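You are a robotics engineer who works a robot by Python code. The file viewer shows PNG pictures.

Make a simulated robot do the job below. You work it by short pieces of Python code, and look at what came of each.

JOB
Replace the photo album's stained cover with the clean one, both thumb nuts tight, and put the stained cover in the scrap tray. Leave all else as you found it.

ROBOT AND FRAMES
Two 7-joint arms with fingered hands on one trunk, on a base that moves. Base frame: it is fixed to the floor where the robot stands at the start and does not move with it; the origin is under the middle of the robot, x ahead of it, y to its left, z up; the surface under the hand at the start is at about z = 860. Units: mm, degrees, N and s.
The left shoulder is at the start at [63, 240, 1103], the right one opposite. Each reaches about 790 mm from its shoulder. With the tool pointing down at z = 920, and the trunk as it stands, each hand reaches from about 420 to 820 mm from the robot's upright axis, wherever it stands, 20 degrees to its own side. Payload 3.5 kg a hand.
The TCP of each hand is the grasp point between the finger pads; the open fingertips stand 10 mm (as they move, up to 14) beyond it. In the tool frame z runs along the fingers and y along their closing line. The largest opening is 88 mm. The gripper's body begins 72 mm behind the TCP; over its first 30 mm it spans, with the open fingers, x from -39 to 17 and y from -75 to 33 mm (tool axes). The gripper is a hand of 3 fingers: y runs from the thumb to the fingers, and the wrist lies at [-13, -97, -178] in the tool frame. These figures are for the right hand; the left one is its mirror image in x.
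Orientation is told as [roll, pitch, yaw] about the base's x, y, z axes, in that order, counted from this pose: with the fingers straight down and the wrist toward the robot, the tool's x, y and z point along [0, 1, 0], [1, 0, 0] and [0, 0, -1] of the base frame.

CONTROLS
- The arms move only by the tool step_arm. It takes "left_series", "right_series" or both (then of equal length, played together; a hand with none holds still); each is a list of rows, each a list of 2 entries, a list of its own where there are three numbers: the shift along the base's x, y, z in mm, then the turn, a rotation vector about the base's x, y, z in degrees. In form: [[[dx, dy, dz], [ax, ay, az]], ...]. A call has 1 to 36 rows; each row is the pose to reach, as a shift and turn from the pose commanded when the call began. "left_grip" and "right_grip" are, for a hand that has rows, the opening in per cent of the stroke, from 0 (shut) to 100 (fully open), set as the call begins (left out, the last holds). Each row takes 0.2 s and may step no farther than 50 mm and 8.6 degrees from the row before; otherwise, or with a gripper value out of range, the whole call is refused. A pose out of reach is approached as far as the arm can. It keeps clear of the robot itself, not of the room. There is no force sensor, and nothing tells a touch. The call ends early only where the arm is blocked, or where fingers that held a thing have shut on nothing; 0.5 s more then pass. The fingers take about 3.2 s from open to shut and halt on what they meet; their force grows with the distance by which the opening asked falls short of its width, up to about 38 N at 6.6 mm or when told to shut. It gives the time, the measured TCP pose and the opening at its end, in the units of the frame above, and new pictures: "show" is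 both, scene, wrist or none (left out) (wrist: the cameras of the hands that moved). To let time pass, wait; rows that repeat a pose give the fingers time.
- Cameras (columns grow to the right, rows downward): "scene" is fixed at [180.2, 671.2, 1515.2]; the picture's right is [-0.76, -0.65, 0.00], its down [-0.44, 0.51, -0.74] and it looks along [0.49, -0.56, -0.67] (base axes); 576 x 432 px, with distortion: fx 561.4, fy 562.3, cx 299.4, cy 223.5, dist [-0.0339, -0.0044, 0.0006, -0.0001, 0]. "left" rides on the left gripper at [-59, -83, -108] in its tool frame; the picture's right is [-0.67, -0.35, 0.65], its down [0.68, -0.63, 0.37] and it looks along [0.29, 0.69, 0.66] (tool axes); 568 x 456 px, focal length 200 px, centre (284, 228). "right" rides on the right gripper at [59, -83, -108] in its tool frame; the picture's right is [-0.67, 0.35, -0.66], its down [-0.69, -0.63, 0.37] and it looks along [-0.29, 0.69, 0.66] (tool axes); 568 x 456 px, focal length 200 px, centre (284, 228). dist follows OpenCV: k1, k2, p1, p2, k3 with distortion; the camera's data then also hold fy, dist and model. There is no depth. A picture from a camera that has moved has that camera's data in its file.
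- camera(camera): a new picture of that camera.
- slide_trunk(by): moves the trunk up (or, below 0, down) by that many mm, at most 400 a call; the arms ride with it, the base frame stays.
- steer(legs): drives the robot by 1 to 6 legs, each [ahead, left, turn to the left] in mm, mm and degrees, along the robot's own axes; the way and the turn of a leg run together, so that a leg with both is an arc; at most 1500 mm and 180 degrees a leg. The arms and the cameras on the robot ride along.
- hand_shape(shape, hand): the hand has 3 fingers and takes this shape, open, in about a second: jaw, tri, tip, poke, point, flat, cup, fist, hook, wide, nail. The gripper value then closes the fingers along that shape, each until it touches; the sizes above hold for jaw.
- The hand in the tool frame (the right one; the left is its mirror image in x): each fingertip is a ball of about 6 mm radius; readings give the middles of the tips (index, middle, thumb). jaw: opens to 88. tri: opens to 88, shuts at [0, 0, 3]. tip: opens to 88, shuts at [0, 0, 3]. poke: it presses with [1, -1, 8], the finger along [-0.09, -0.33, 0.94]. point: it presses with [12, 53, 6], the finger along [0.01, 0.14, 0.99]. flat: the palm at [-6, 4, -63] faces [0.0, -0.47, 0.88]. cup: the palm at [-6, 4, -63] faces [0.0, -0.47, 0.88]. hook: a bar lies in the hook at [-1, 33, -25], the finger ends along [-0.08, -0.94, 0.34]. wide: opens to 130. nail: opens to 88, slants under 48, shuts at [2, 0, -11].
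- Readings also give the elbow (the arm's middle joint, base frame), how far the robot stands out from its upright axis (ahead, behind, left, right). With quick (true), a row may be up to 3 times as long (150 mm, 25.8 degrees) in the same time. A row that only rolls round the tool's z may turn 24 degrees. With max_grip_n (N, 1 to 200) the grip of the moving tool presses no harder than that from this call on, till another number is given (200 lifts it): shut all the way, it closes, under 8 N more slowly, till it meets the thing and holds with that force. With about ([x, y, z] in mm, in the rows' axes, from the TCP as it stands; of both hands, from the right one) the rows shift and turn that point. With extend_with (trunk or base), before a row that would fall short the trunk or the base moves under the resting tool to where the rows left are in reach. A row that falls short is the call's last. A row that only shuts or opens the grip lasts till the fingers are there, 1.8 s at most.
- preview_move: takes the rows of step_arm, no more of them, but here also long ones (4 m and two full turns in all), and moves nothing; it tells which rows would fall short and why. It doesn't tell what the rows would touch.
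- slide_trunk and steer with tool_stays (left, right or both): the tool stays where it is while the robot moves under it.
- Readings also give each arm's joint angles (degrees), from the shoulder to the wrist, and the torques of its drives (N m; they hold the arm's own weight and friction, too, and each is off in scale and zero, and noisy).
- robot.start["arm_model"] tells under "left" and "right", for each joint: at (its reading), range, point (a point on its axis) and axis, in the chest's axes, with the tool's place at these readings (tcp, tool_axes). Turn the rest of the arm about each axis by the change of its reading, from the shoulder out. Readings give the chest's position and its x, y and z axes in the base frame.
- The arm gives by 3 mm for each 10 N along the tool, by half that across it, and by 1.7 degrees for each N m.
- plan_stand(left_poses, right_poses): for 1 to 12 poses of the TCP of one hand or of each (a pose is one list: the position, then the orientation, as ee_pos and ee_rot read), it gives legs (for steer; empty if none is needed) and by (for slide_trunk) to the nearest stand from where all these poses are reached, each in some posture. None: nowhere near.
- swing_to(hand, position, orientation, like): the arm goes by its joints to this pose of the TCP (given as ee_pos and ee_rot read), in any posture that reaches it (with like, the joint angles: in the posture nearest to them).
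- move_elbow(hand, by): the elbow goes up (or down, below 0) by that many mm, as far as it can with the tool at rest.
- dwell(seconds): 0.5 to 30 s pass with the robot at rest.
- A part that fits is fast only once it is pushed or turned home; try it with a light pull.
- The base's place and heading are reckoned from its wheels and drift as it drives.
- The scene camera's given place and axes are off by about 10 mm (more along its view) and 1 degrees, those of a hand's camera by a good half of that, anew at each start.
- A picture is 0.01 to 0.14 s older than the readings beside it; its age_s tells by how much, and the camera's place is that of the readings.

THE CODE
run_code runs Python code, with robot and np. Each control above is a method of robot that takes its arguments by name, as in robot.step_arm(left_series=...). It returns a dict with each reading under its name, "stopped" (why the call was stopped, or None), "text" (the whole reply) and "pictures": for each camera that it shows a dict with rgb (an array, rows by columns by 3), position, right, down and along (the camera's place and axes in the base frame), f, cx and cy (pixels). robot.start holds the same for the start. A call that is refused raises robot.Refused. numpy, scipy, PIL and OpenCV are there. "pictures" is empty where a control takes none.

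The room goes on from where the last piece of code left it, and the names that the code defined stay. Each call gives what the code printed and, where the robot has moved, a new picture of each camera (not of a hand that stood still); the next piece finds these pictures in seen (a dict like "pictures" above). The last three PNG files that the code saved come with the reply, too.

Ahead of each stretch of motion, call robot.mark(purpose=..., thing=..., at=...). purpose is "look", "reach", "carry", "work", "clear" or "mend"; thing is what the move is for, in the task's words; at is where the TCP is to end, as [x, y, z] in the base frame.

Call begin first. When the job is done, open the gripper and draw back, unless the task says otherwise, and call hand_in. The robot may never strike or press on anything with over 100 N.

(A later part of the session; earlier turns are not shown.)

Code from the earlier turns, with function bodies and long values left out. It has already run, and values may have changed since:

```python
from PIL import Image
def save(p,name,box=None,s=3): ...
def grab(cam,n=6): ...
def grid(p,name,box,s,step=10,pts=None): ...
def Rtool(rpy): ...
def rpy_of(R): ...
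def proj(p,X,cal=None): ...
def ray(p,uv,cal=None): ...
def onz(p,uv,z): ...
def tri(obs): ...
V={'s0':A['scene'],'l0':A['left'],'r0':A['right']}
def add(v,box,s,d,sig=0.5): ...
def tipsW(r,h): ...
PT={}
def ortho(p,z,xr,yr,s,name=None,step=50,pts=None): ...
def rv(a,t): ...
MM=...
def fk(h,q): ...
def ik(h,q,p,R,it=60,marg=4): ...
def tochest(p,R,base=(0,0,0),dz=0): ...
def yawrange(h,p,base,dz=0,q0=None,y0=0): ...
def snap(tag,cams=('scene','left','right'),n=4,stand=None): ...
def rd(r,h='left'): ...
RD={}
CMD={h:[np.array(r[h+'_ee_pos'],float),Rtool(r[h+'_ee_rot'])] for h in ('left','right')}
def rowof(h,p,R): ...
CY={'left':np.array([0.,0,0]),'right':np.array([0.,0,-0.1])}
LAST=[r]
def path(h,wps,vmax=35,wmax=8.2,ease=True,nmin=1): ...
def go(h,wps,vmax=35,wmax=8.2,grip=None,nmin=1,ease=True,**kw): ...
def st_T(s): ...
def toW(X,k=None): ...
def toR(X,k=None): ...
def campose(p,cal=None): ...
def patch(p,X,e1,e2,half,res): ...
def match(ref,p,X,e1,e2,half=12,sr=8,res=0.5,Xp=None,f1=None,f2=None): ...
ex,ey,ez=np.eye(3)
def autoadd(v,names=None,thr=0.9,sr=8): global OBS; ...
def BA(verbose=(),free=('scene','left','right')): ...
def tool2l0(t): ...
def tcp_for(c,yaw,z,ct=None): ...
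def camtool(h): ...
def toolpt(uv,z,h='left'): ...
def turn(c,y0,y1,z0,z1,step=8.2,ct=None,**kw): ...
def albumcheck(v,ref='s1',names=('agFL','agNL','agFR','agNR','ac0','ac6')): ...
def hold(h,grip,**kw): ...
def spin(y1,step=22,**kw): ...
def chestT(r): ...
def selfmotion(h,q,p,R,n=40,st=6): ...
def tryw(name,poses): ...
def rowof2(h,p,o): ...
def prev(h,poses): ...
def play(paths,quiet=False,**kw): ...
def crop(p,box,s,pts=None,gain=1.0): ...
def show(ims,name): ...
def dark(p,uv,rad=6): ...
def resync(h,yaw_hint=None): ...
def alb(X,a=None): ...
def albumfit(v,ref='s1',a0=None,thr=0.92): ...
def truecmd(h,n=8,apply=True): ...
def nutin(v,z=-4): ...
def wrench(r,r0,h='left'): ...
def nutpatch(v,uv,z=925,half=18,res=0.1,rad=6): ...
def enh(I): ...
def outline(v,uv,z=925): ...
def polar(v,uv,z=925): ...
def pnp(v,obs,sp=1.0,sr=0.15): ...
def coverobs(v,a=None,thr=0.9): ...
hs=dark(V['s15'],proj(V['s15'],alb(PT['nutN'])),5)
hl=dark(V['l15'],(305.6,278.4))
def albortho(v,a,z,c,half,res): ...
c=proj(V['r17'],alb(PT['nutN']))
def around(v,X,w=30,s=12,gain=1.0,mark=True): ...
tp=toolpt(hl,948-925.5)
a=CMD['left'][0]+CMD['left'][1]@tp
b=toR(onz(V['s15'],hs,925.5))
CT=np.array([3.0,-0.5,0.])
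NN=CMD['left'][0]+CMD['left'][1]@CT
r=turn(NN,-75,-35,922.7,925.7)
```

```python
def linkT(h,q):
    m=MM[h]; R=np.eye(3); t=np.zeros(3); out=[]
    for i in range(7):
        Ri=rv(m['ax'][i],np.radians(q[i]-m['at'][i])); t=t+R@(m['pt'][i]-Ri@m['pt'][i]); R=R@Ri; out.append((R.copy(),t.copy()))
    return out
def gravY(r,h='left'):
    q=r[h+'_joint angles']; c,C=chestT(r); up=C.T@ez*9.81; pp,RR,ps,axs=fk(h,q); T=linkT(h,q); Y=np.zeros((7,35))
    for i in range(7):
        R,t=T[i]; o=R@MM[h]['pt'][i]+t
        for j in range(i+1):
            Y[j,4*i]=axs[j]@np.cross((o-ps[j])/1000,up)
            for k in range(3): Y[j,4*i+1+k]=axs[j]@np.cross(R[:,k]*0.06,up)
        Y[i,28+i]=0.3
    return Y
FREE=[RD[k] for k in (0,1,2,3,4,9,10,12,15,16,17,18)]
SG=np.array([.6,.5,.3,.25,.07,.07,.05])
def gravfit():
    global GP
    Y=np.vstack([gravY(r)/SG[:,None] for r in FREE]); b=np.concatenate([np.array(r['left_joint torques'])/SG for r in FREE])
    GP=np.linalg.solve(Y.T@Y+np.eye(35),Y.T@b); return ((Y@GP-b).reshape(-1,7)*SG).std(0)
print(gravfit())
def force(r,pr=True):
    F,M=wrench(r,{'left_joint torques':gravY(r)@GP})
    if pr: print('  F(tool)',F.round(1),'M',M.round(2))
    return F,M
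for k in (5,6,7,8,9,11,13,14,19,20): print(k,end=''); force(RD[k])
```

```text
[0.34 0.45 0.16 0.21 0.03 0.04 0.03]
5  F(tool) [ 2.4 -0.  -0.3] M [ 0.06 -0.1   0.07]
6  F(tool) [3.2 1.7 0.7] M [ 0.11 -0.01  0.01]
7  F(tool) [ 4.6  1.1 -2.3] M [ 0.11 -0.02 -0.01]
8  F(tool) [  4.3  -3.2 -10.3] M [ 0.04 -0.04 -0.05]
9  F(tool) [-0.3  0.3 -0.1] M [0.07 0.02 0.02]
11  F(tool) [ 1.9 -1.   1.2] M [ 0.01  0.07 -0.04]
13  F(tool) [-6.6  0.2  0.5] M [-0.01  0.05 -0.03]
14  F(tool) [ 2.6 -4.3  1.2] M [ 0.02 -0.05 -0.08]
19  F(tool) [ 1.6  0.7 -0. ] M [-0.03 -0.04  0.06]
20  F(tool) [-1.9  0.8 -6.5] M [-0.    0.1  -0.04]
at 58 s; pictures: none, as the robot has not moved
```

```python
K=[20]
def look(cams=('scene','left','right'),n=4):
    K[0]+=1; RD[K[0]]=LAST[0]; snap(K[0],cams,n); return K[0]
t=prev('left',[(tcp_for(NN,y,925),[0,0,y]) for y in range(-20,101,20)]); print(t.split('\n')[0])
r=turn(NN,-35,95,924.6,925.0); k=look(); force(r); nutin('l%d'%k,-3.5); albumfit('s%d'%k)
show([crop(V[v],(245,225,335,325),8,gain=1.2) for v in ('l20','l%d'%k)],'a.png')
Image.fromarray(np.vstack([crop(V[v],(150,0,250,40),12,gain=1.8) for v in ('r17','r%d'%k)])).save('b.png')
```

```text
every row is in reach
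left cmd [571.59 468.88 925.  ] [ 0.  0. 95.]
t 62.8 stop None pos [571.9, 470.1, 924.0] rot [0.0, 0.1, 95.0] gap 18.1 
 tips [[-4.6, 14.2, 3.0], [8.3, 15.7, 4.2], [-0.2, -18.5, 3.2]] 
 q [33.6, 5.5, 14.5, 87.6, 17.6, -145.2, 129.8] tq [12.12, 2.86, -1.25, 6.29, -0.18, 0.19, 0.12] elbow [302.2, 342.5, 997.6]
  F(tool) [-1.9 -2.1 -2.1] M [-0.13 -0.07 -0.07]
l21 [284.26 276.02] [ 3.5  -1.26 -3.5 ]
s21 5 [25.88 14.94 -5.33] res 0.2
at 63 s; pictures: scene, right, left, a.png, b.png
```

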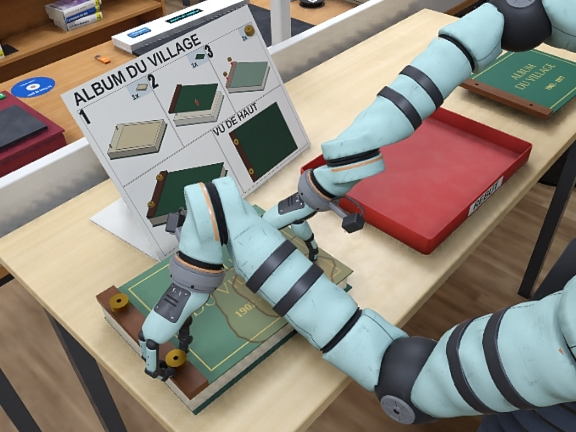

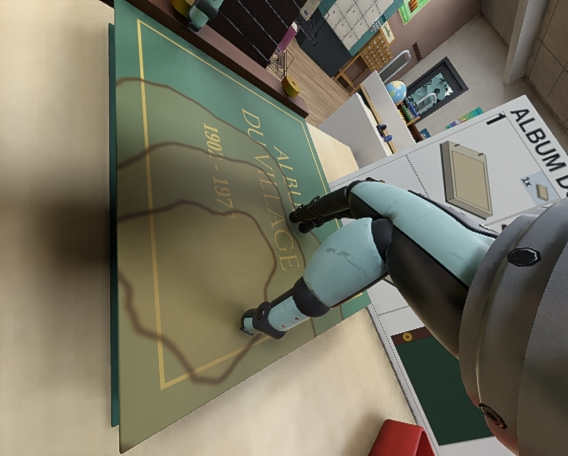

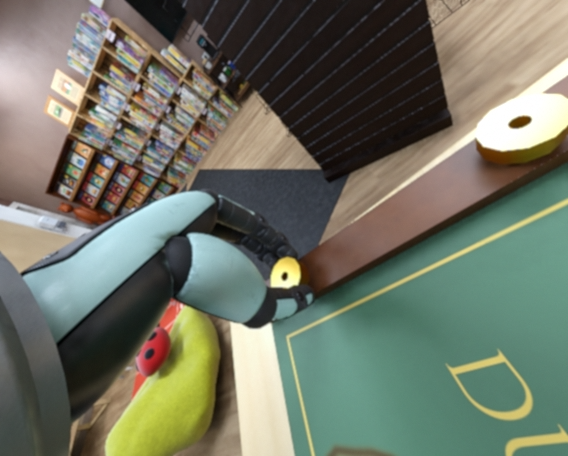

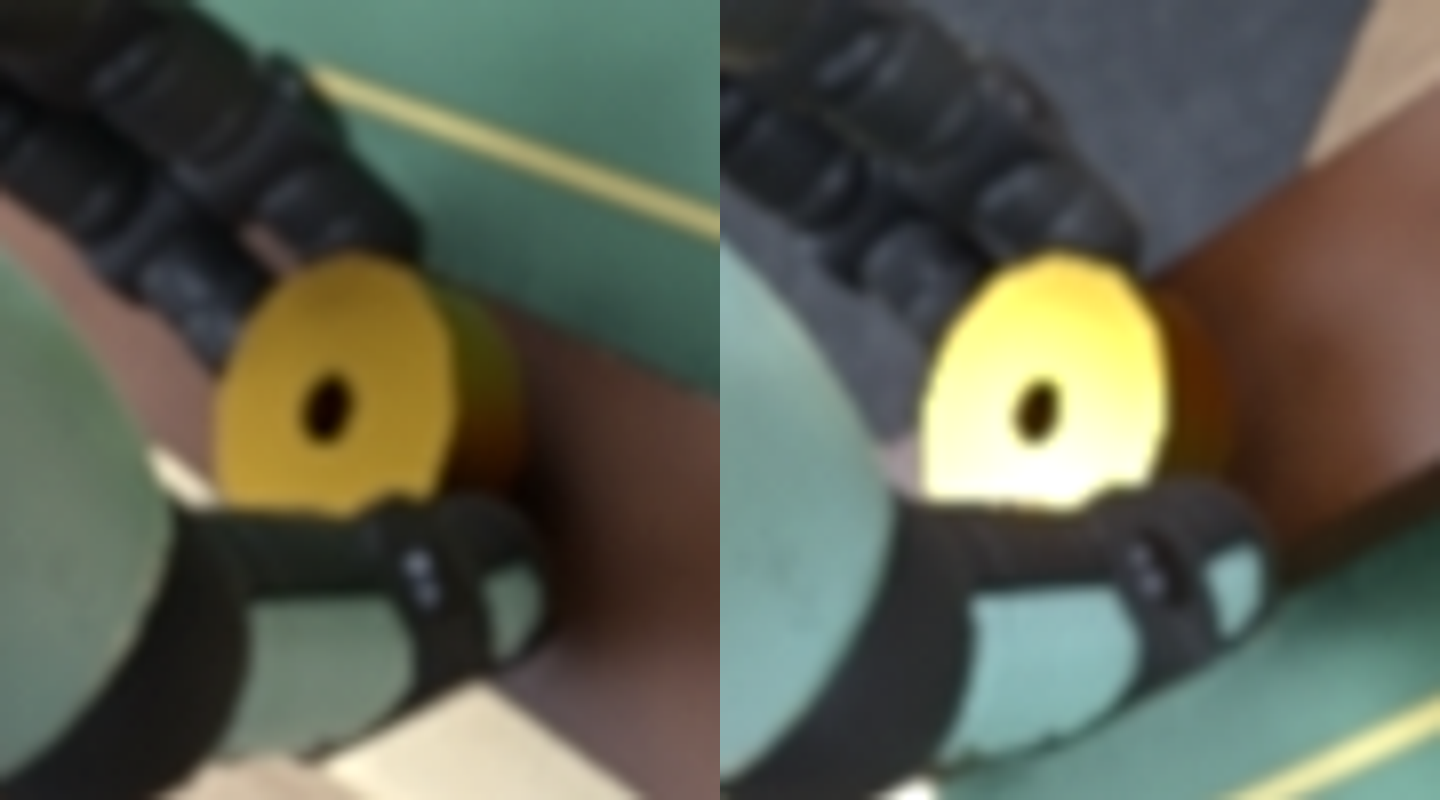

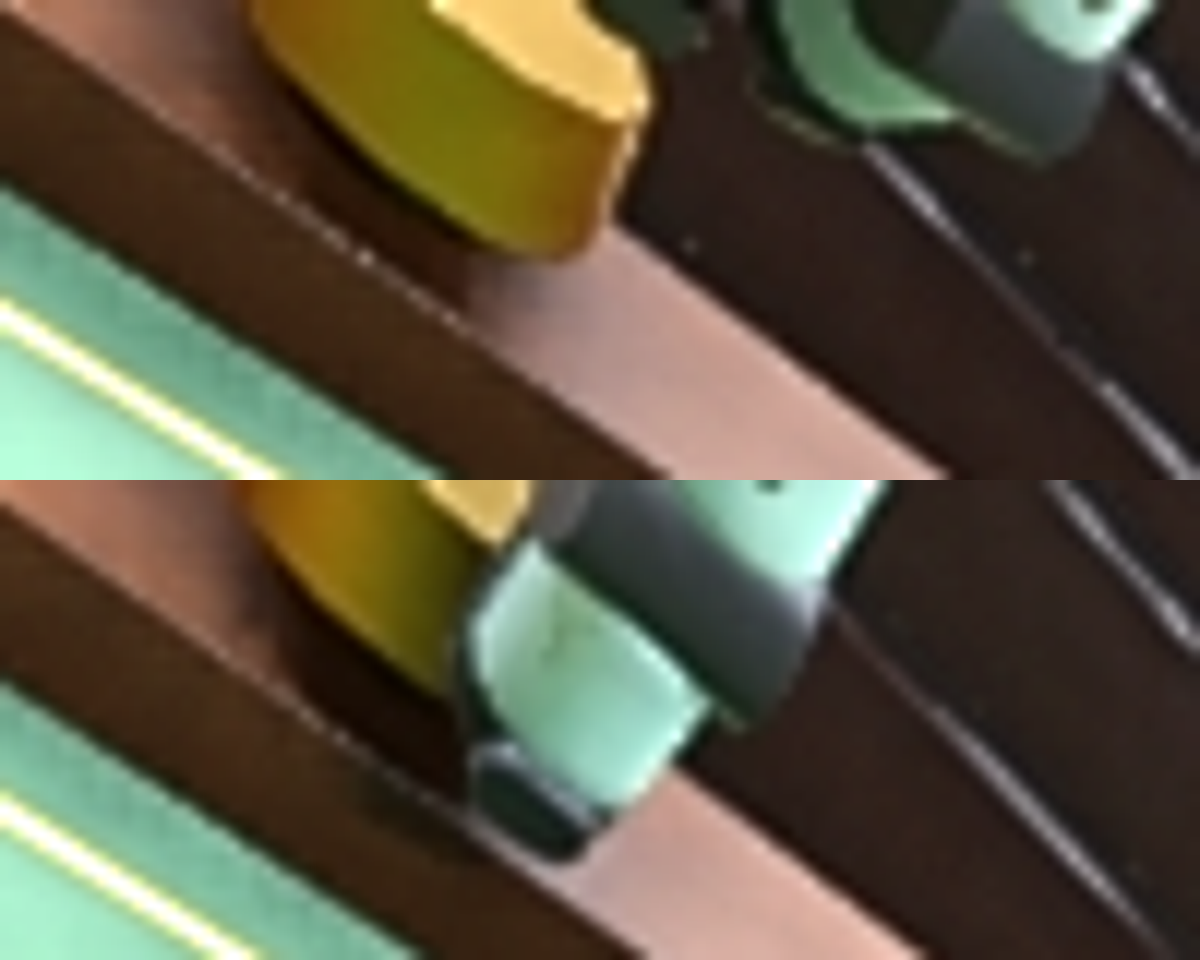

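```python
rd(r,'right'); print(wrench(r,RD[16],'right'))
r0=r
r=go('left',[(CMD['left'][0]+[0,0,2],CY['left'])]); k=look(); force(r); print(wrench(r,r0)); nutin('l%d'%k,-3.5)
Image.fromarray(np.vstack([crop(V[v],(150,0,250,40),12,gain=1.8) for v in ('r21','r%d'%k)])).save('b.png')
```

```text
t 62.8 stop None pos [595.4, 235.3, 910.1] rot [-0.1, -1.2, 40.0] gap 77.8 
 tips [[5.2, 49.2, 2.0], [-9.0, 51.1, 2.4], [2.0, -47.5, 1.1]] 
 q [94.1, 7.2, -107.8, 65.5, -126.2, 35.7, -125.5] tq [7.38, 2.02, 0.43, -0.01, 0.57, 0.74, 0.04] elbow [429.1, -65.9, 1235.6]
(array([ 0.49,  0.36, 15.67]), array([0.08, 0.11, 0.08]))
left cmd [571.59 468.88 927.  ] [ 0.  0. 95.]
t 65.7 stop None pos [572.4, 469.9, 924.4] rot [0.0, 0.0, 95.0] gap 18.6 
 tips [[-4.6, 14.2, 3.0], [10.3, 15.7, 3.9], [-0.4, -17.1, 1.8]] 
 q [33.7, 5.4, 14.5, 87.6, 17.5, -145.3, 129.8] tq [13.18, 4.03, -1.17, 7.24, -0.27, 0.18, 0.13] elbow [299.2, 348.5, 998.5]
  F(tool) [-2.3 -1.3 -4.7] M [ 0.05 -0.11  0.  ]
(array([-0.4 ,  0.68, -2.63]), array([ 0.17, -0.04,  0.07]))
l22 [284.1  276.23] [ 3.69 -1.31 -3.5 ]
at 66 s; pictures: scene, b.png
```

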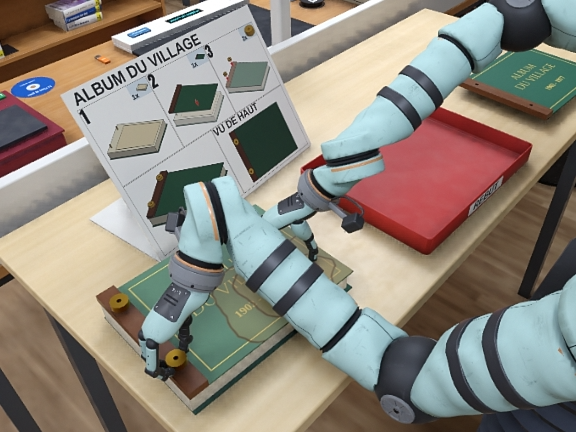

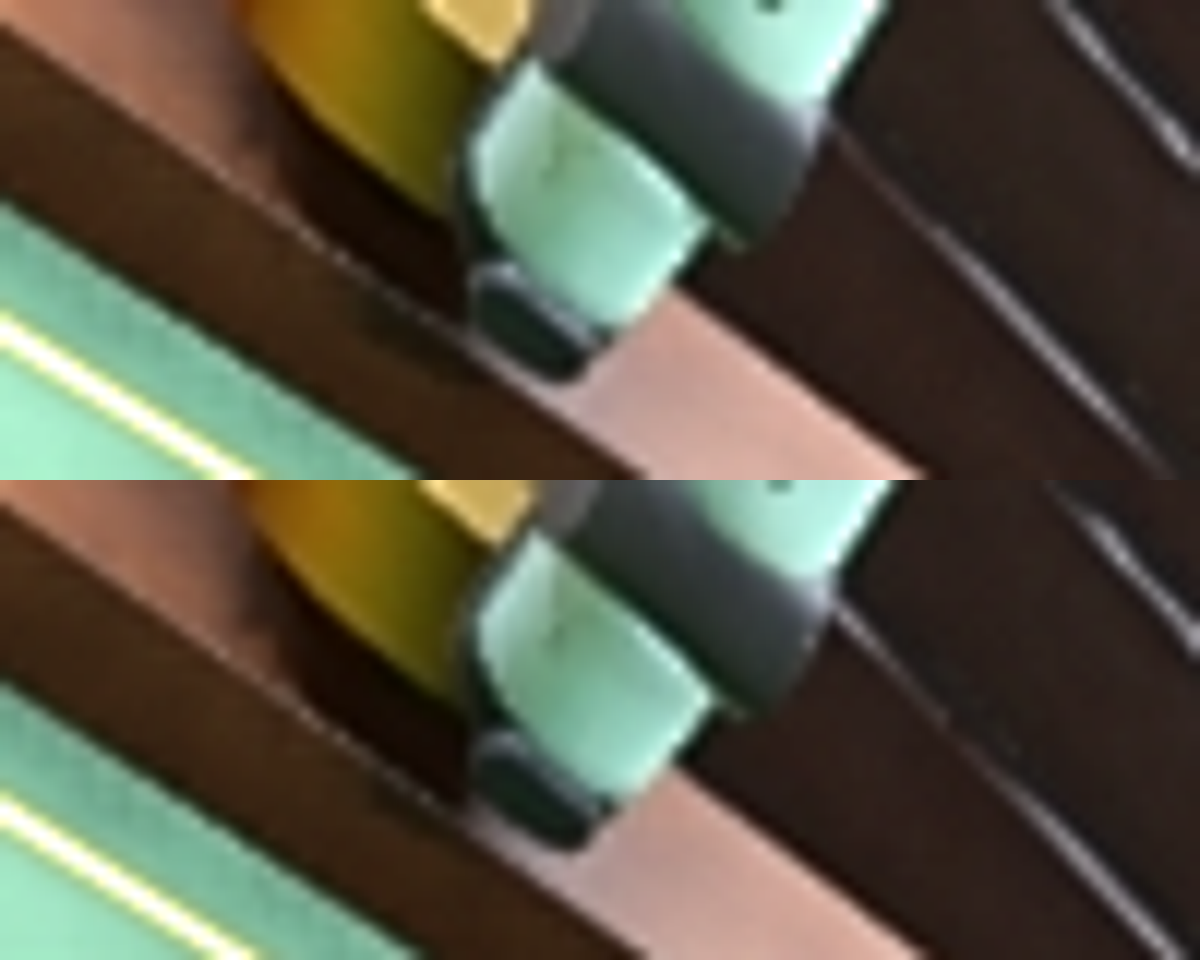

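```python
for k in (21,22):
    s,l='s%d'%k,'l%d'%k
    ob=coverobs(l,thr=0.85); hF=dark(V[l],proj(V[l],alb(PT['nutF'])),14); pnp(l,ob+[(alb(PT['nutF']),hF)])
    hs=dark(V[s],proj(V[s],alb(PT['nutN'])),5); hl=dark(V[l],(284,276)); hsF=dark(V[s],proj(V[s],alb(PT['nutF'])),5)
    print(tri([(V[s],hs),(V[l],hl)])-alb(PT['nutN']),tri([(V[s],hsF),(V[l],hF)])-alb(PT['nutF']))
for s in ('s15','s17','s19','s21','s22'):
    print(s,onz(V[s],dark(V[s],proj(V[s],alb(PT['nutN'])),5),924.46)-alb(PT['nutN']))
grid(V['l22'],'a.png',(440,70,568,200),8)
grid(V['s22'],'b.png',(90,280,220,410),8)
```

```text
l21 err [ 0.45 -0.19  0.23 -0.01 -0.05  0.09] res 0.07028887952122886 2
[-0.38 -0.74  1.47] [-0.1  -0.01 -0.24]
l22 err [ 0.31 -0.18  0.05 -0.   -0.02  0.03] res 0.02965769926856865 2
[-0.39 -0.75  1.5 ] [-0.11 -0.02 -0.17]
s15 [-0.06 -1.95 -0.  ]
s17 [-0.26 -2.02 -0.  ]
s19 [ 0.09 -1.47 -0.  ]
s21 [ 0.48 -1.37 -0.  ]
s22 [ 0.49 -1.39 -0.  ]
at 66 s; pictures: a.png, b.png
```

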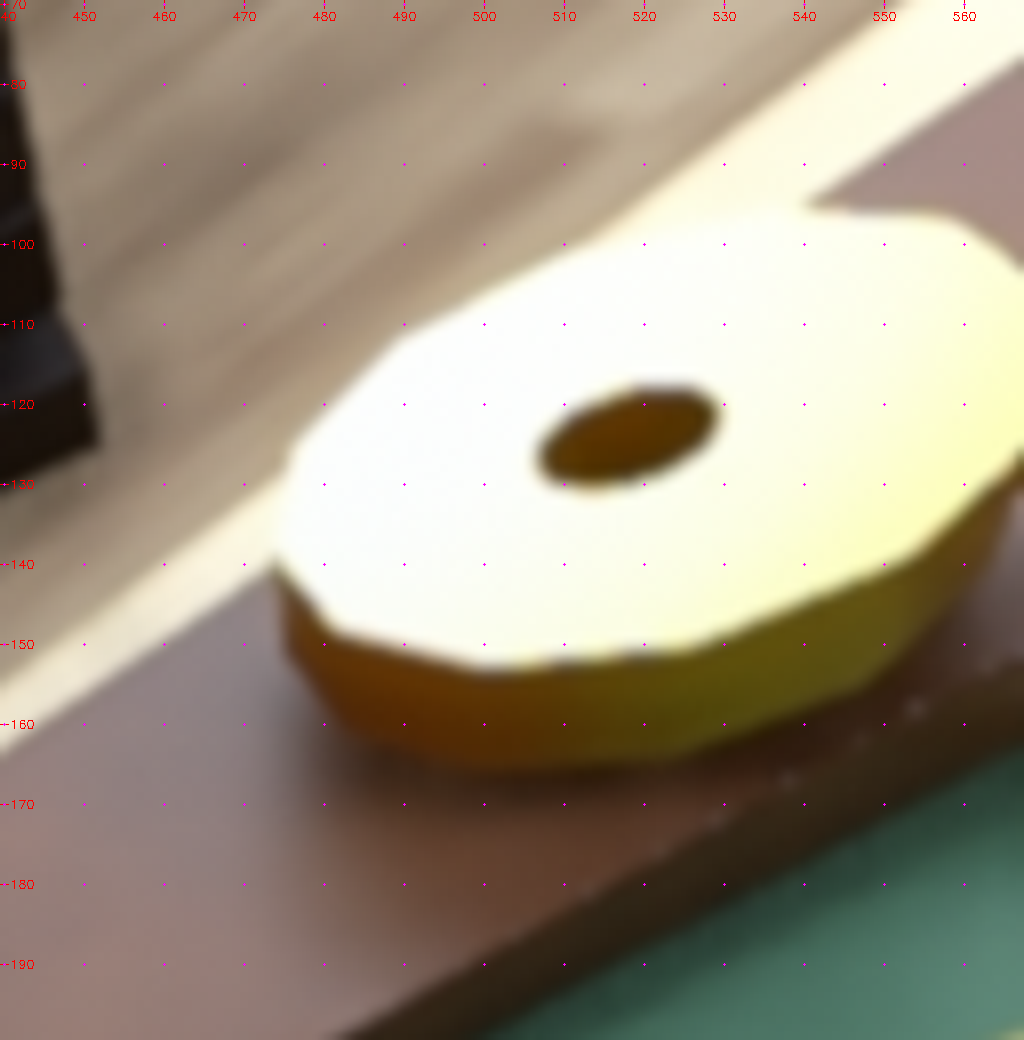

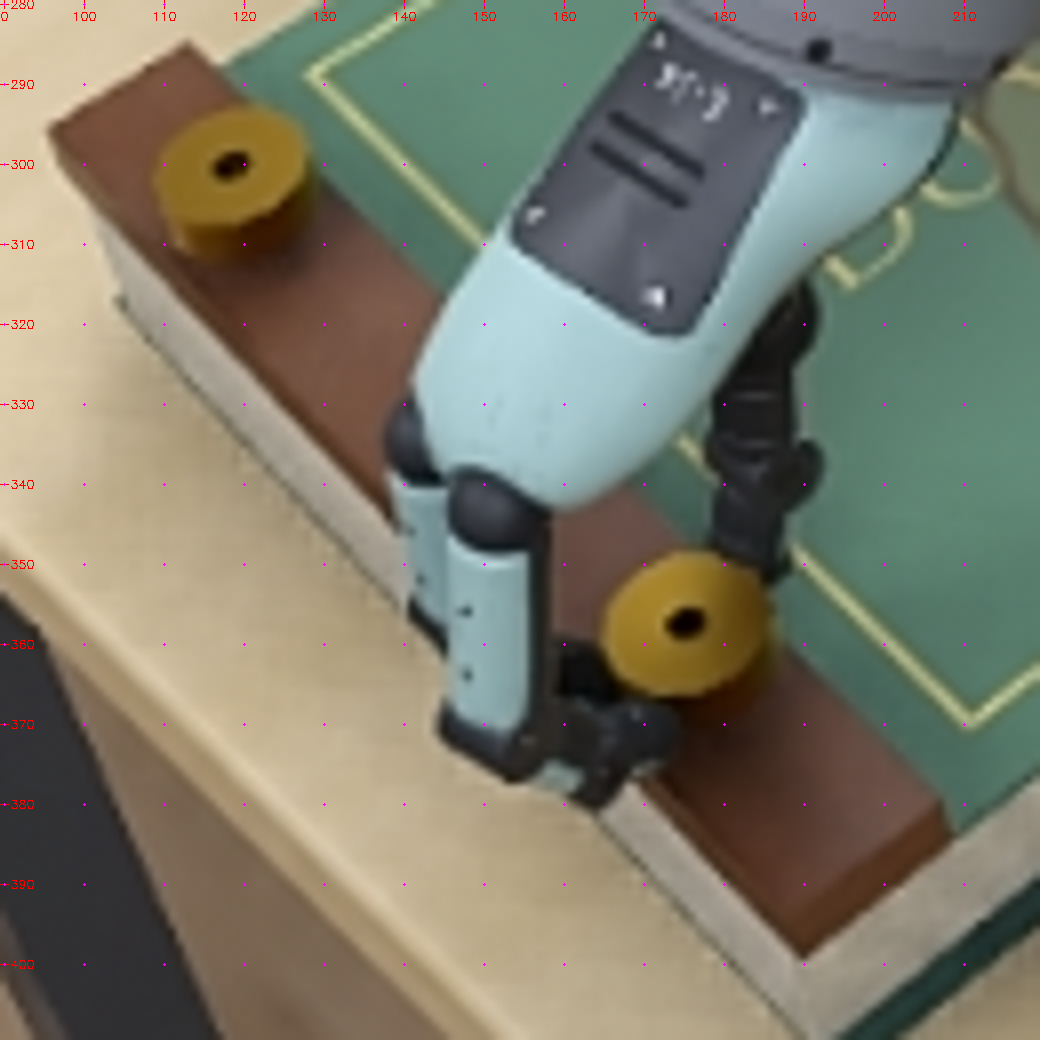

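```python
CMD['left'][0]+=[0.2,1.0,-0.3]; NN=np.array([568.4,468.8,926]); CT=np.array([2.4,-0.5,0])
def rewind(c,y1,z):
    # open while easing to the axis, then roll back
    go('left',[(np.r_[CMD['left'][0][:2],z],CY['left'])],grip=50,quiet=True)
    if LAST[0]['left_finger_gap']<34: hold('left',50,quiet=True)
    p0=CMD['left'][0].copy(); y0=CY['left'][2]; p1=tcp_for(c,y1,z); sg=np.sign(y1-y0); m=np.r_[c[:2],z]
    ya,yb=y0+8*sg,y1-8*sg; n=int(np.ceil(abs(yb-ya)/20))
    rows=[np.r_[m,0,0,ya]]+[np.r_[m,0,0,ya+(yb-ya)*i/n] for i in range(1,n+1)]+[np.r_[p1,0,0,y1]]
    r=play({'left':rows}); FREE.append(r); gravfit(); return r
t=prev('left',[(tcp_for(NN,y,923),[0,0,y]) for y in list(range(80,-161,-20))+list(range(-140,101,20))]); print(t.split('\n')[0])
if t.startswith('every'):
    r=rewind(NN,-160,923.0); k=look(('left',)); nutin('l%d'%k,-3.2)
    r=hold('left',0,max_grip_n=7); k=look(('left',)); nutin('l%d'%k,-3.2); force(r)
```

```text
every row is in reach
left cmd [567.11 470.88 923.  ] [   0.    0. -160.]
t 73.2 stop None pos [565.7, 469.9, 921.9] rot [0.0, -0.1, -160.0] gap 43.1 
 tips [[-4.9, 27.8, 3.8], [9.2, 28.4, 3.9], [0.5, -28.7, 3.0]] 
 q [59.4, 43.9, -45.6, 40.0, 151.6, -157.8, -86.3] tq [13.23, 7.74, 3.47, 1.78, 0.13, -0.03, -0.03] elbow [375.7, 476.5, 1151.3]
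l23 [286.04 273.05] [ 1.45 -0.24 -3.2 ]
left cmd [567.11 470.88 923.  ] [   0.    0. -160.]
t 75.2 stop None pos [565.9, 470.2, 922.0] rot [0.0, -0.2, -160.0] gap 20.1 
 tips [[-4.1, 14.8, 4.7], [9.3, 14.9, 2.9], [0.0, -17.7, 1.9]] 
 q [59.6, 43.8, -45.6, 39.5, 151.6, -157.9, -86.5] tq [14.84, 8.42, 3.81, 1.55, -0.25, -0.32, -0.03] elbow [379.4, 474.8, 1152.2]
l24 [285.77 272.76] [ 1.55  0.1  -3.2 ]
  F(tool) [-1.1 -2.6 -1.5] M [-0.03  0.    0.03]
at 75 s; pictures: scene, left
```

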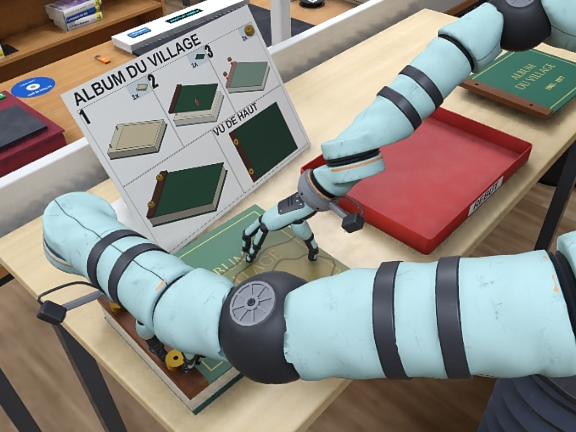

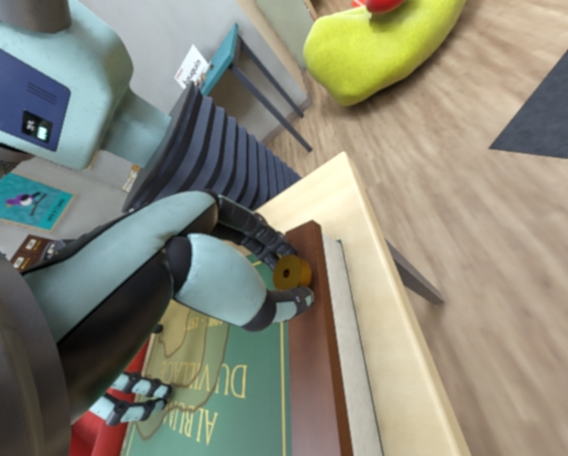

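```python
NN=np.array([568.3,469.1,926]); CT=np.array([2.0,-0.5,0])
r=turn(NN,-160,-35,923.0,924.8); k=look(('left',)); force(r); tp=nutin('l%d'%k,-3.2)
if abs(tp[0]-2)<3 and abs(tp[1])<3:
    r=turn(NN,-35,90,924.8,926.5); k=look(); force(r); nutin('l%d'%k,-3.2); albumfit('s%d'%k)
    def nutrise(k):
        s,l='s%d'%k,'l%d'%k
        hF=dark(V[l],proj(V[l],alb(PT['nutF'])),14); pnp(l,coverobs(l,thr=0.85)+[(alb(PT['nutF']),hF)])
        hs=dark(V[s],proj(V[s],alb(PT['nutN'])+[0,0,2]),5); hl=dark(V[l],dark(V[l],(285,274),9))
        print('near nut shift',tri([(V[s],hs),(V[l],hl)])-alb(PT['nutN']))
    nutrise(k)
    Image.fromarray(np.vstack([crop(V[v],(150,0,250,40),12,gain=1.8) for v in ('r21','r%d'%k)])).save('b.png')
```

```text
left cmd [567.56 467.17 924.8 ] [  0.   0. -35.]
t 81.0 stop None pos [568.0, 467.7, 923.6] rot [0.0, 0.0, -34.8] gap 18.0 
 tips [[-4.1, 14.8, 4.7], [8.8, 14.5, 3.2], [0.0, -18.6, 2.4]] 
 q [25.6, 72.3, -32.7, 93.7, 99.8, -53.0, -6.2] tq [9.11, 9.81, 7.21, 2.44, 0.47, 0.47, 0.04] elbow [220.6, 599.6, 1160.7]
  F(tool) [-1.8  0.4 -2.9] M [ 0.06 -0.01  0.02]
l25 [286.4  274.88] [ 1.77 -1.55 -3.2 ]
left cmd [570.3 469.6 926.5] [ 0.  0. 90.]
t 85.3 stop None pos [571.2, 469.7, 924.8] rot [0.1, 0.3, 90.2] gap 20.1 
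 tips [[-4.8, 15.5, 3.2], [10.2, 14.3, 3.7], [0.9, -17.5, 2.4]] 
 q [31.6, 7.3, 11.9, 90.5, 20.7, -144.4, 126.7] tq [11.57, 2.6, -0.58, 6.5, -0.17, -0.27, -0.05] elbow [291.9, 355.1, 993.2]
  F(tool) [ 1.8 -3.1 -4. ] M [ 0.02 -0.05 -0.01]
l26 [285.62 275.38] [ 2.5  -1.42 -3.2 ]
s26 5 [25.97 14.92 -5.33] res 0.21
l26 err [-0.45 -1.89 -1.24 -0.    0.02 -0.01] res 0.04677998490893743 2
near nut shift [-0.29 -0.68  2.24]
at 86 s; pictures: scene, left, b.png
```

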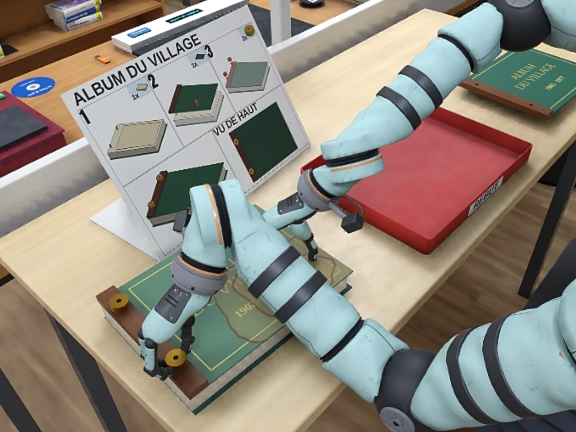

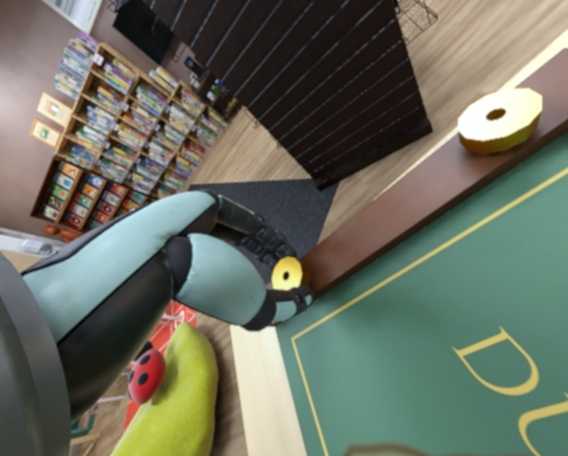

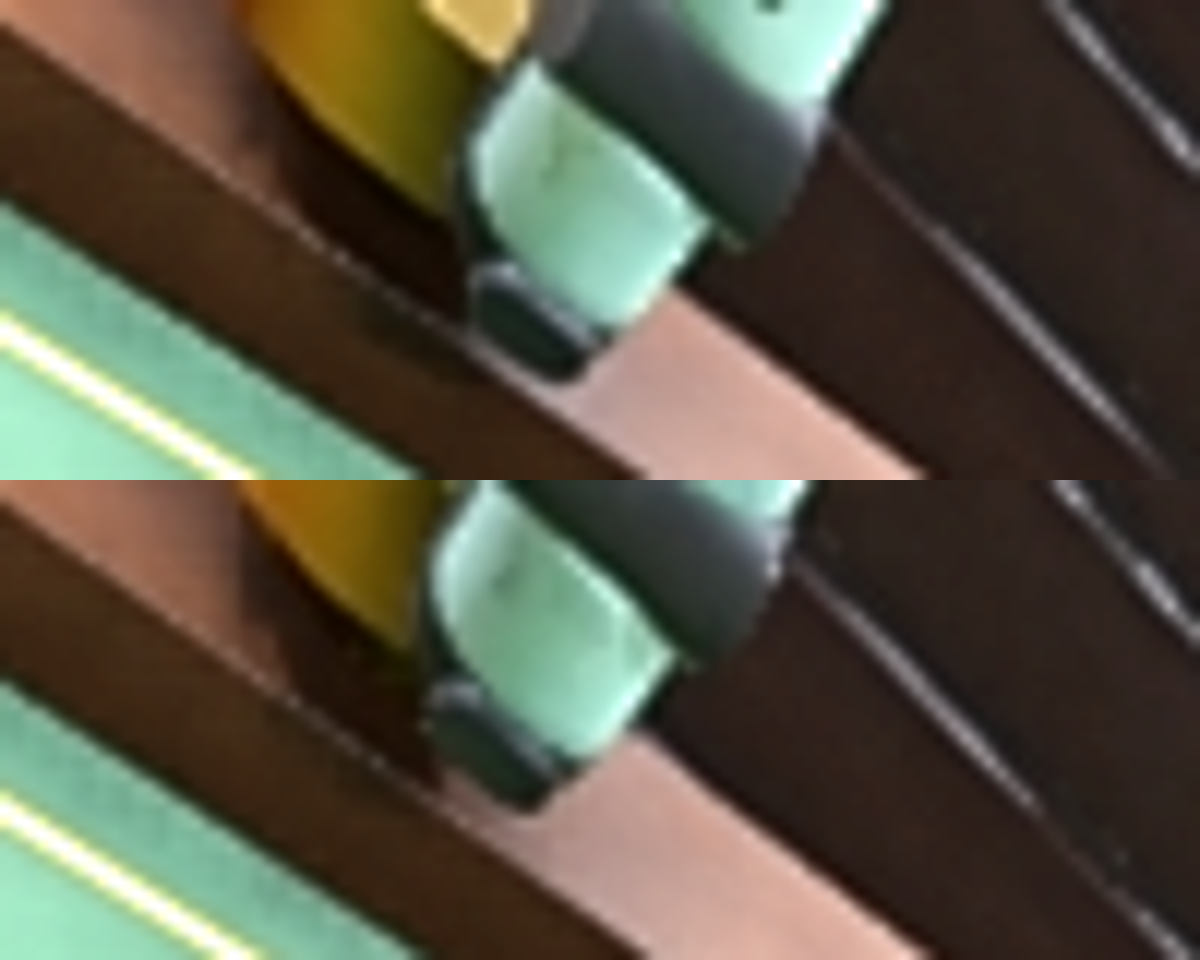

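```python
def stroke(c,y0,y1,zg,zend,gn=7,ztop=-3.0):
    rewind(c,y0,zg)
    r=hold('left',0,max_grip_n=gn,quiet=True); k=look(('left',),2); tp=nutin('l%d'%k,ztop); force(r)
    if abs(tp[0]-2)>2.5 or abs(tp[1])>3: raise RuntimeError('off centre')
    r=turn(c,y0,y1,zg,zend); k=look(); F,M=force(r); nutin('l%d'%k,ztop); return k,F
k,F=stroke(NN,-155,90,923.5,927.3); albumfit('s%d'%k); nutrise(k)
```

```text
left cmd [567.  470.7 923.5] [   0.    0. -155.]
t 92.1 stop None pos [566.8, 469.8, 923.3] rot [0.3, -0.3, -155.1] gap 43.0 
 tips [[-4.5, 28.7, 2.5], [10.3, 28.4, 3.0], [0.2, -27.9, 2.2]] 
 q [58.8, 44.0, -43.2, 39.2, 150.9, -156.4, -84.1] tq [12.84, 8.2, 2.97, 1.9, 0.09, 0.0, -0.04] elbow [375.8, 476.7, 1147.2]
l27 [285.03 272.65] [ 2.17  0.73 -3.  ]
  F(tool) [ 0.4 -0.8 -0. ] M [-0.01 -0.    0.05]
left cmd [570.3 469.6 927.3] [ 0.  0. 90.]
t 100.7 stop None pos [571.2, 470.1, 926.4] rot [0.1, 0.4, 90.4] gap 19.6 
 tips [[-5.6, 15.4, 4.4], [9.4, 15.7, 2.3], [-1.0, -17.7, 3.1]] 
 q [30.9, 13.1, 5.8, 90.4, 35.4, -152.6, 139.0] tq [12.24, 3.66, 0.16, 6.64, -0.19, -0.08, 0.03] elbow [291.6, 383.9, 993.8]
  F(tool) [-0.3 -3.  -4. ] M [-0.05 -0.04 -0.03]
l28 [285.74 275.04] [ 2.42 -1.14 -3.  ]
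s28 6 [25.98 14.86 -5.31] res 0.24
l28 err [ 0.57 -0.4  -0.09 -0.   -0.03  0.03] res 0.049968119762752394 2
near nut shift [-0.24 -0.79  2.97]
at 101 s; pictures: scene
```

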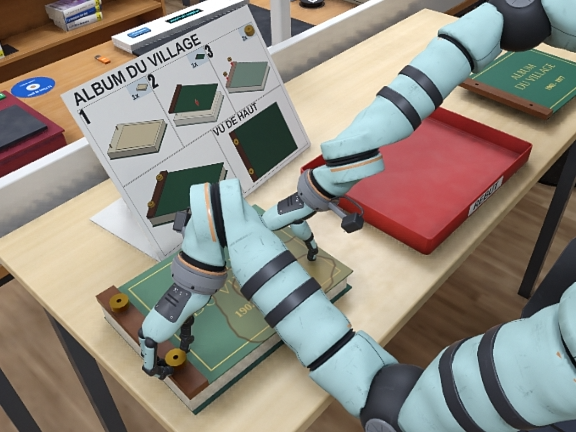

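```python
def nutrise(k,guess=3):
    s,l='s%d'%k,'l%d'%k
    hF=dark(V[l],proj(V[l],alb(PT['nutF'])),14); pnp(l,coverobs(l,thr=0.85)+[(alb(PT['nutF']),hF)])
    hs=dark(V[s],proj(V[s],alb(PT['nutN'])+[0,0,guess]),5); hl=dark(V[l],dark(V[l],(285,274),9))
    d=tri([(V[s],hs),(V[l],hl)])-alb(PT['nutN']); print('near nut shift',d); return d[2]
rise=2.97
for i in range(3):
    k,F=stroke(NN,-155,90,921.3+rise,925.1+rise); new=nutrise(k,rise+1); d=new-rise; rise=new
    if d>1.05 or d<0.4 or F[2]>-2.3: break
albumfit('s%d'%k)
Image.fromarray(np.vstack([crop(V[v],(150,0,250,40),12,gain=2.5) for v in ('r28','r%d'%k)])).save('b.png')
```

```text
left cmd [567.   470.7  924.27] [   0.    0. -155.]
t 107.5 stop None pos [567.6, 470.3, 924.5] rot [0.3, -0.3, -154.9] gap 43.3 
 tips [[-6.0, 28.0, 3.6], [8.9, 27.2, 3.3], [-0.4, -28.6, 3.0]] 
 q [58.8, 43.7, -42.9, 38.5, 150.6, -156.4, -84.5] tq [13.57, 7.67, 3.13, 2.11, 0.09, 0.0, 0.02] elbow [378.1, 477.0, 1150.8]
l29 [284.7  272.43] [ 2.34  1.06 -3.  ]
  F(tool) [ 0.3 -1.7  0.2] M [-0.01 -0.01  0.04]
left cmd [570.3  469.6  928.07] [ 0.  0. 90.]
t 115.9 stop None pos [570.2, 470.0, 928.2] rot [-0.3, 0.2, 90.2] gap 18.9 
 tips [[-5.2, 14.5, 3.7], [8.8, 15.9, 3.4], [-0.3, -17.8, 2.1]] 
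 q [30.6, 15.6, 3.2, 90.8, 41.3, -155.4, 144.0] tq [12.8, 4.27, 0.52, 7.08, -0.3, -0.17, 0.1] elbow [289.6, 394.0, 997.6]
  F(tool) [ 0.1 -3.6 -5.7] M [-0.07 -0.06 -0.09]
l30 [285.46 275.26] [ 2.7  -1.11 -3.  ]
l30 err [-0.19 -0.1  -1.18 -0.   -0.02  0.07] res 0.10126371430385463 2
near nut shift [-0.26 -0.67  3.61]
left cmd [567.   470.7  924.91] [   0.    0. -155.]
t 120.9 stop None pos [567.7, 469.7, 925.7] rot [0.5, -0.1, -155.4] gap 43.5 
 tips [[-4.4, 27.6, 3.9], [9.7, 27.8, 4.3], [0.2, -28.8, 2.0]] 
 q [59.4, 44.6, -45.9, 39.3, 151.1, -153.8, -86.5] tq [13.88, 7.08, 3.15, 1.6, 0.12, -0.12, 0.01] elbow [373.6, 476.9, 1154.9]
l31 [284.71 272.45] [ 2.34  1.04 -3.  ]
  F(tool) [-0.5 -1.4 -0.4] M [ 0.06 -0.02 -0.02]
left cmd [570.3  469.6  928.71] [ 0.  0. 90.]
t 129.6 stop None pos [570.0, 468.0, 929.2] rot [0.3, 0.1, 90.0] gap 18.8 
 tips [[-5.3, 15.4, 2.9], [9.3, 14.1, 4.3], [-0.6, -18.9, 2.7]] 
 q [31.0, 12.6, 6.1, 90.9, 34.8, -153.0, 138.3] tq [10.93, 3.89, 0.83, 5.47, -0.24, -0.29, -0.06] elbow [290.3, 381.2, 992.6]
  F(tool) [ 0.1 -0.5 -1.3] M [0.05 0.04 0.02]
l32 [285.37 273.15] [ 2.09  0.23 -3.  ]
l32 err [-0.61 -0.32 -0.45 -0.    0.    0.03] res 0.03973208501463432 2
near nut shift [ 0.92 -1.93  7.81]
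s32 6 [26.02 14.82 -5.3 ] res 0.26
at 130 s; pictures: scene, b.png
```

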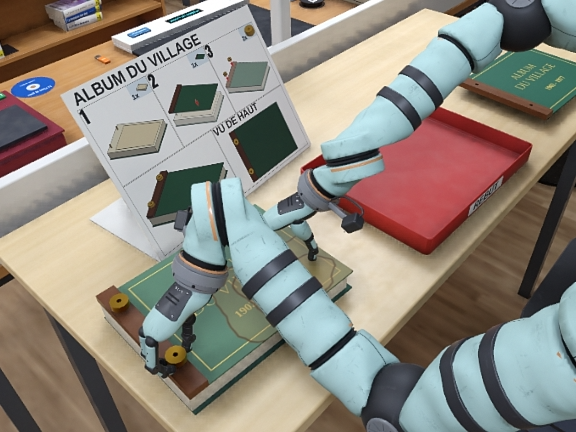

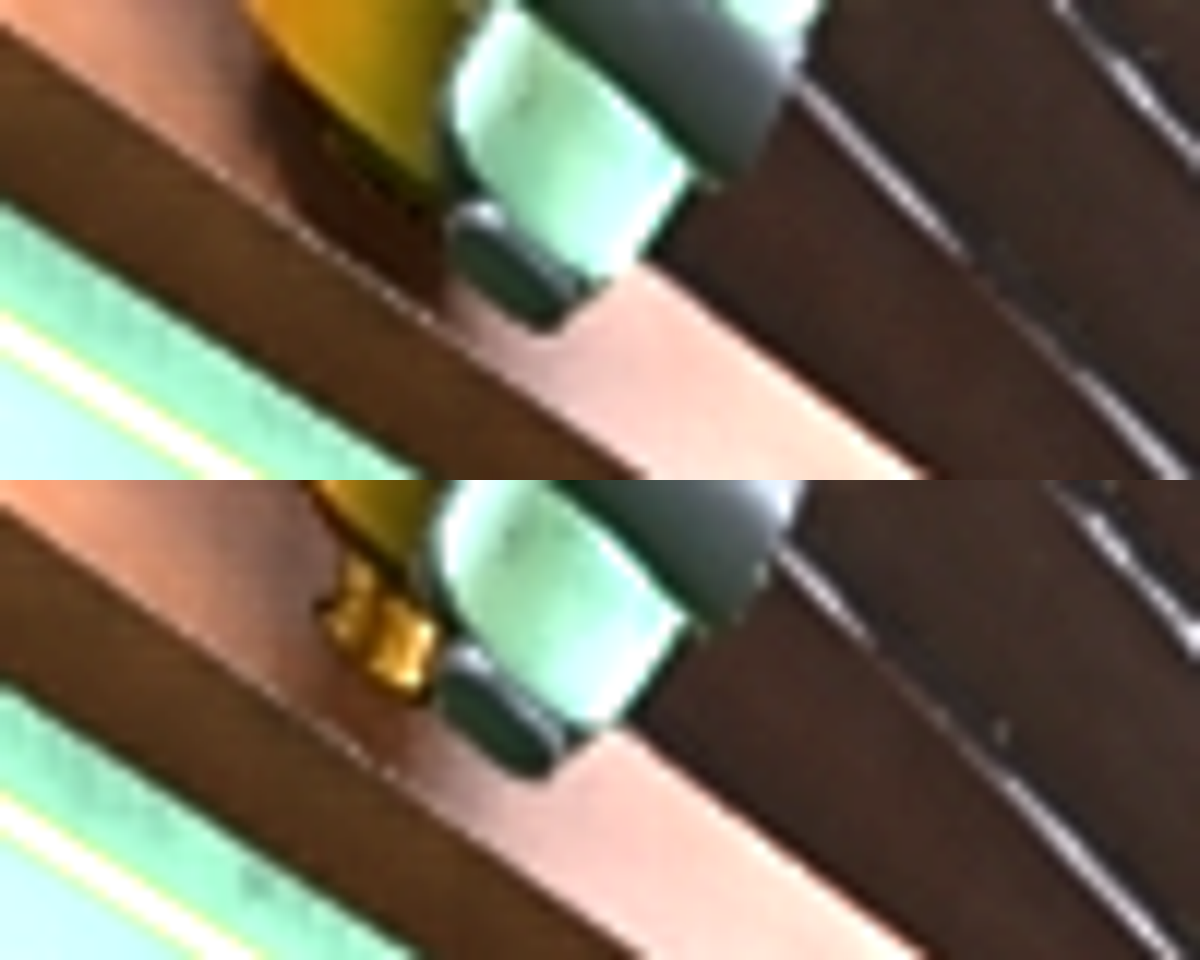

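```python
PARK1=np.array([458.,455,0])
robot.mark(purpose='carry',thing='near thumb nut',at=[458,453,870])
p=CMD['left'][0]
r=go('left',[(p+[0,0,15],[0,0,88]),(tcp_for(PARK1,10,940),[0,0,10]),(tcp_for(PARK1,0,878),[0,0,0])],vmax=20); k=look(); force(r); nutin('l%d'%k,-3.5)
FREE.append(r); gravfit()
show([around('r%d'%k,alb(PT['nutN'])+[0,0,-15],25,12,1.5),around('s%d'%k,alb(PT['nutN'])+[0,0,-15],25,12)],'a.png')
grid(V['l%d'%k],'b.png',(200,180,360,330),7)
```

```text
left cmd [458.5 453.  878. ] [0. 0. 0.]
t 133.2 stop None pos [458.5, 453.1, 878.8] rot [0.1, 0.0, -0.1] gap 19.4 
 tips [[-4.8, 15.4, 4.0], [9.3, 14.1, 4.3], [1.5, -19.4, 2.7]] 
 q [-9.3, 46.2, -1.6, 121.6, 53.3, -76.5, 44.2] tq [3.39, 7.98, 4.52, 4.89, -0.03, 0.17, -0.01] elbow [86.6, 544.2, 1033.9]
  F(tool) [-0.  -1.5 -2.6] M [ 0.02  0.02 -0.02]
l33 [291.49 274.97] [-1.95 -4.58 -3.5 ]
at 133 s; pictures: scene, left, a.png, b.png
```

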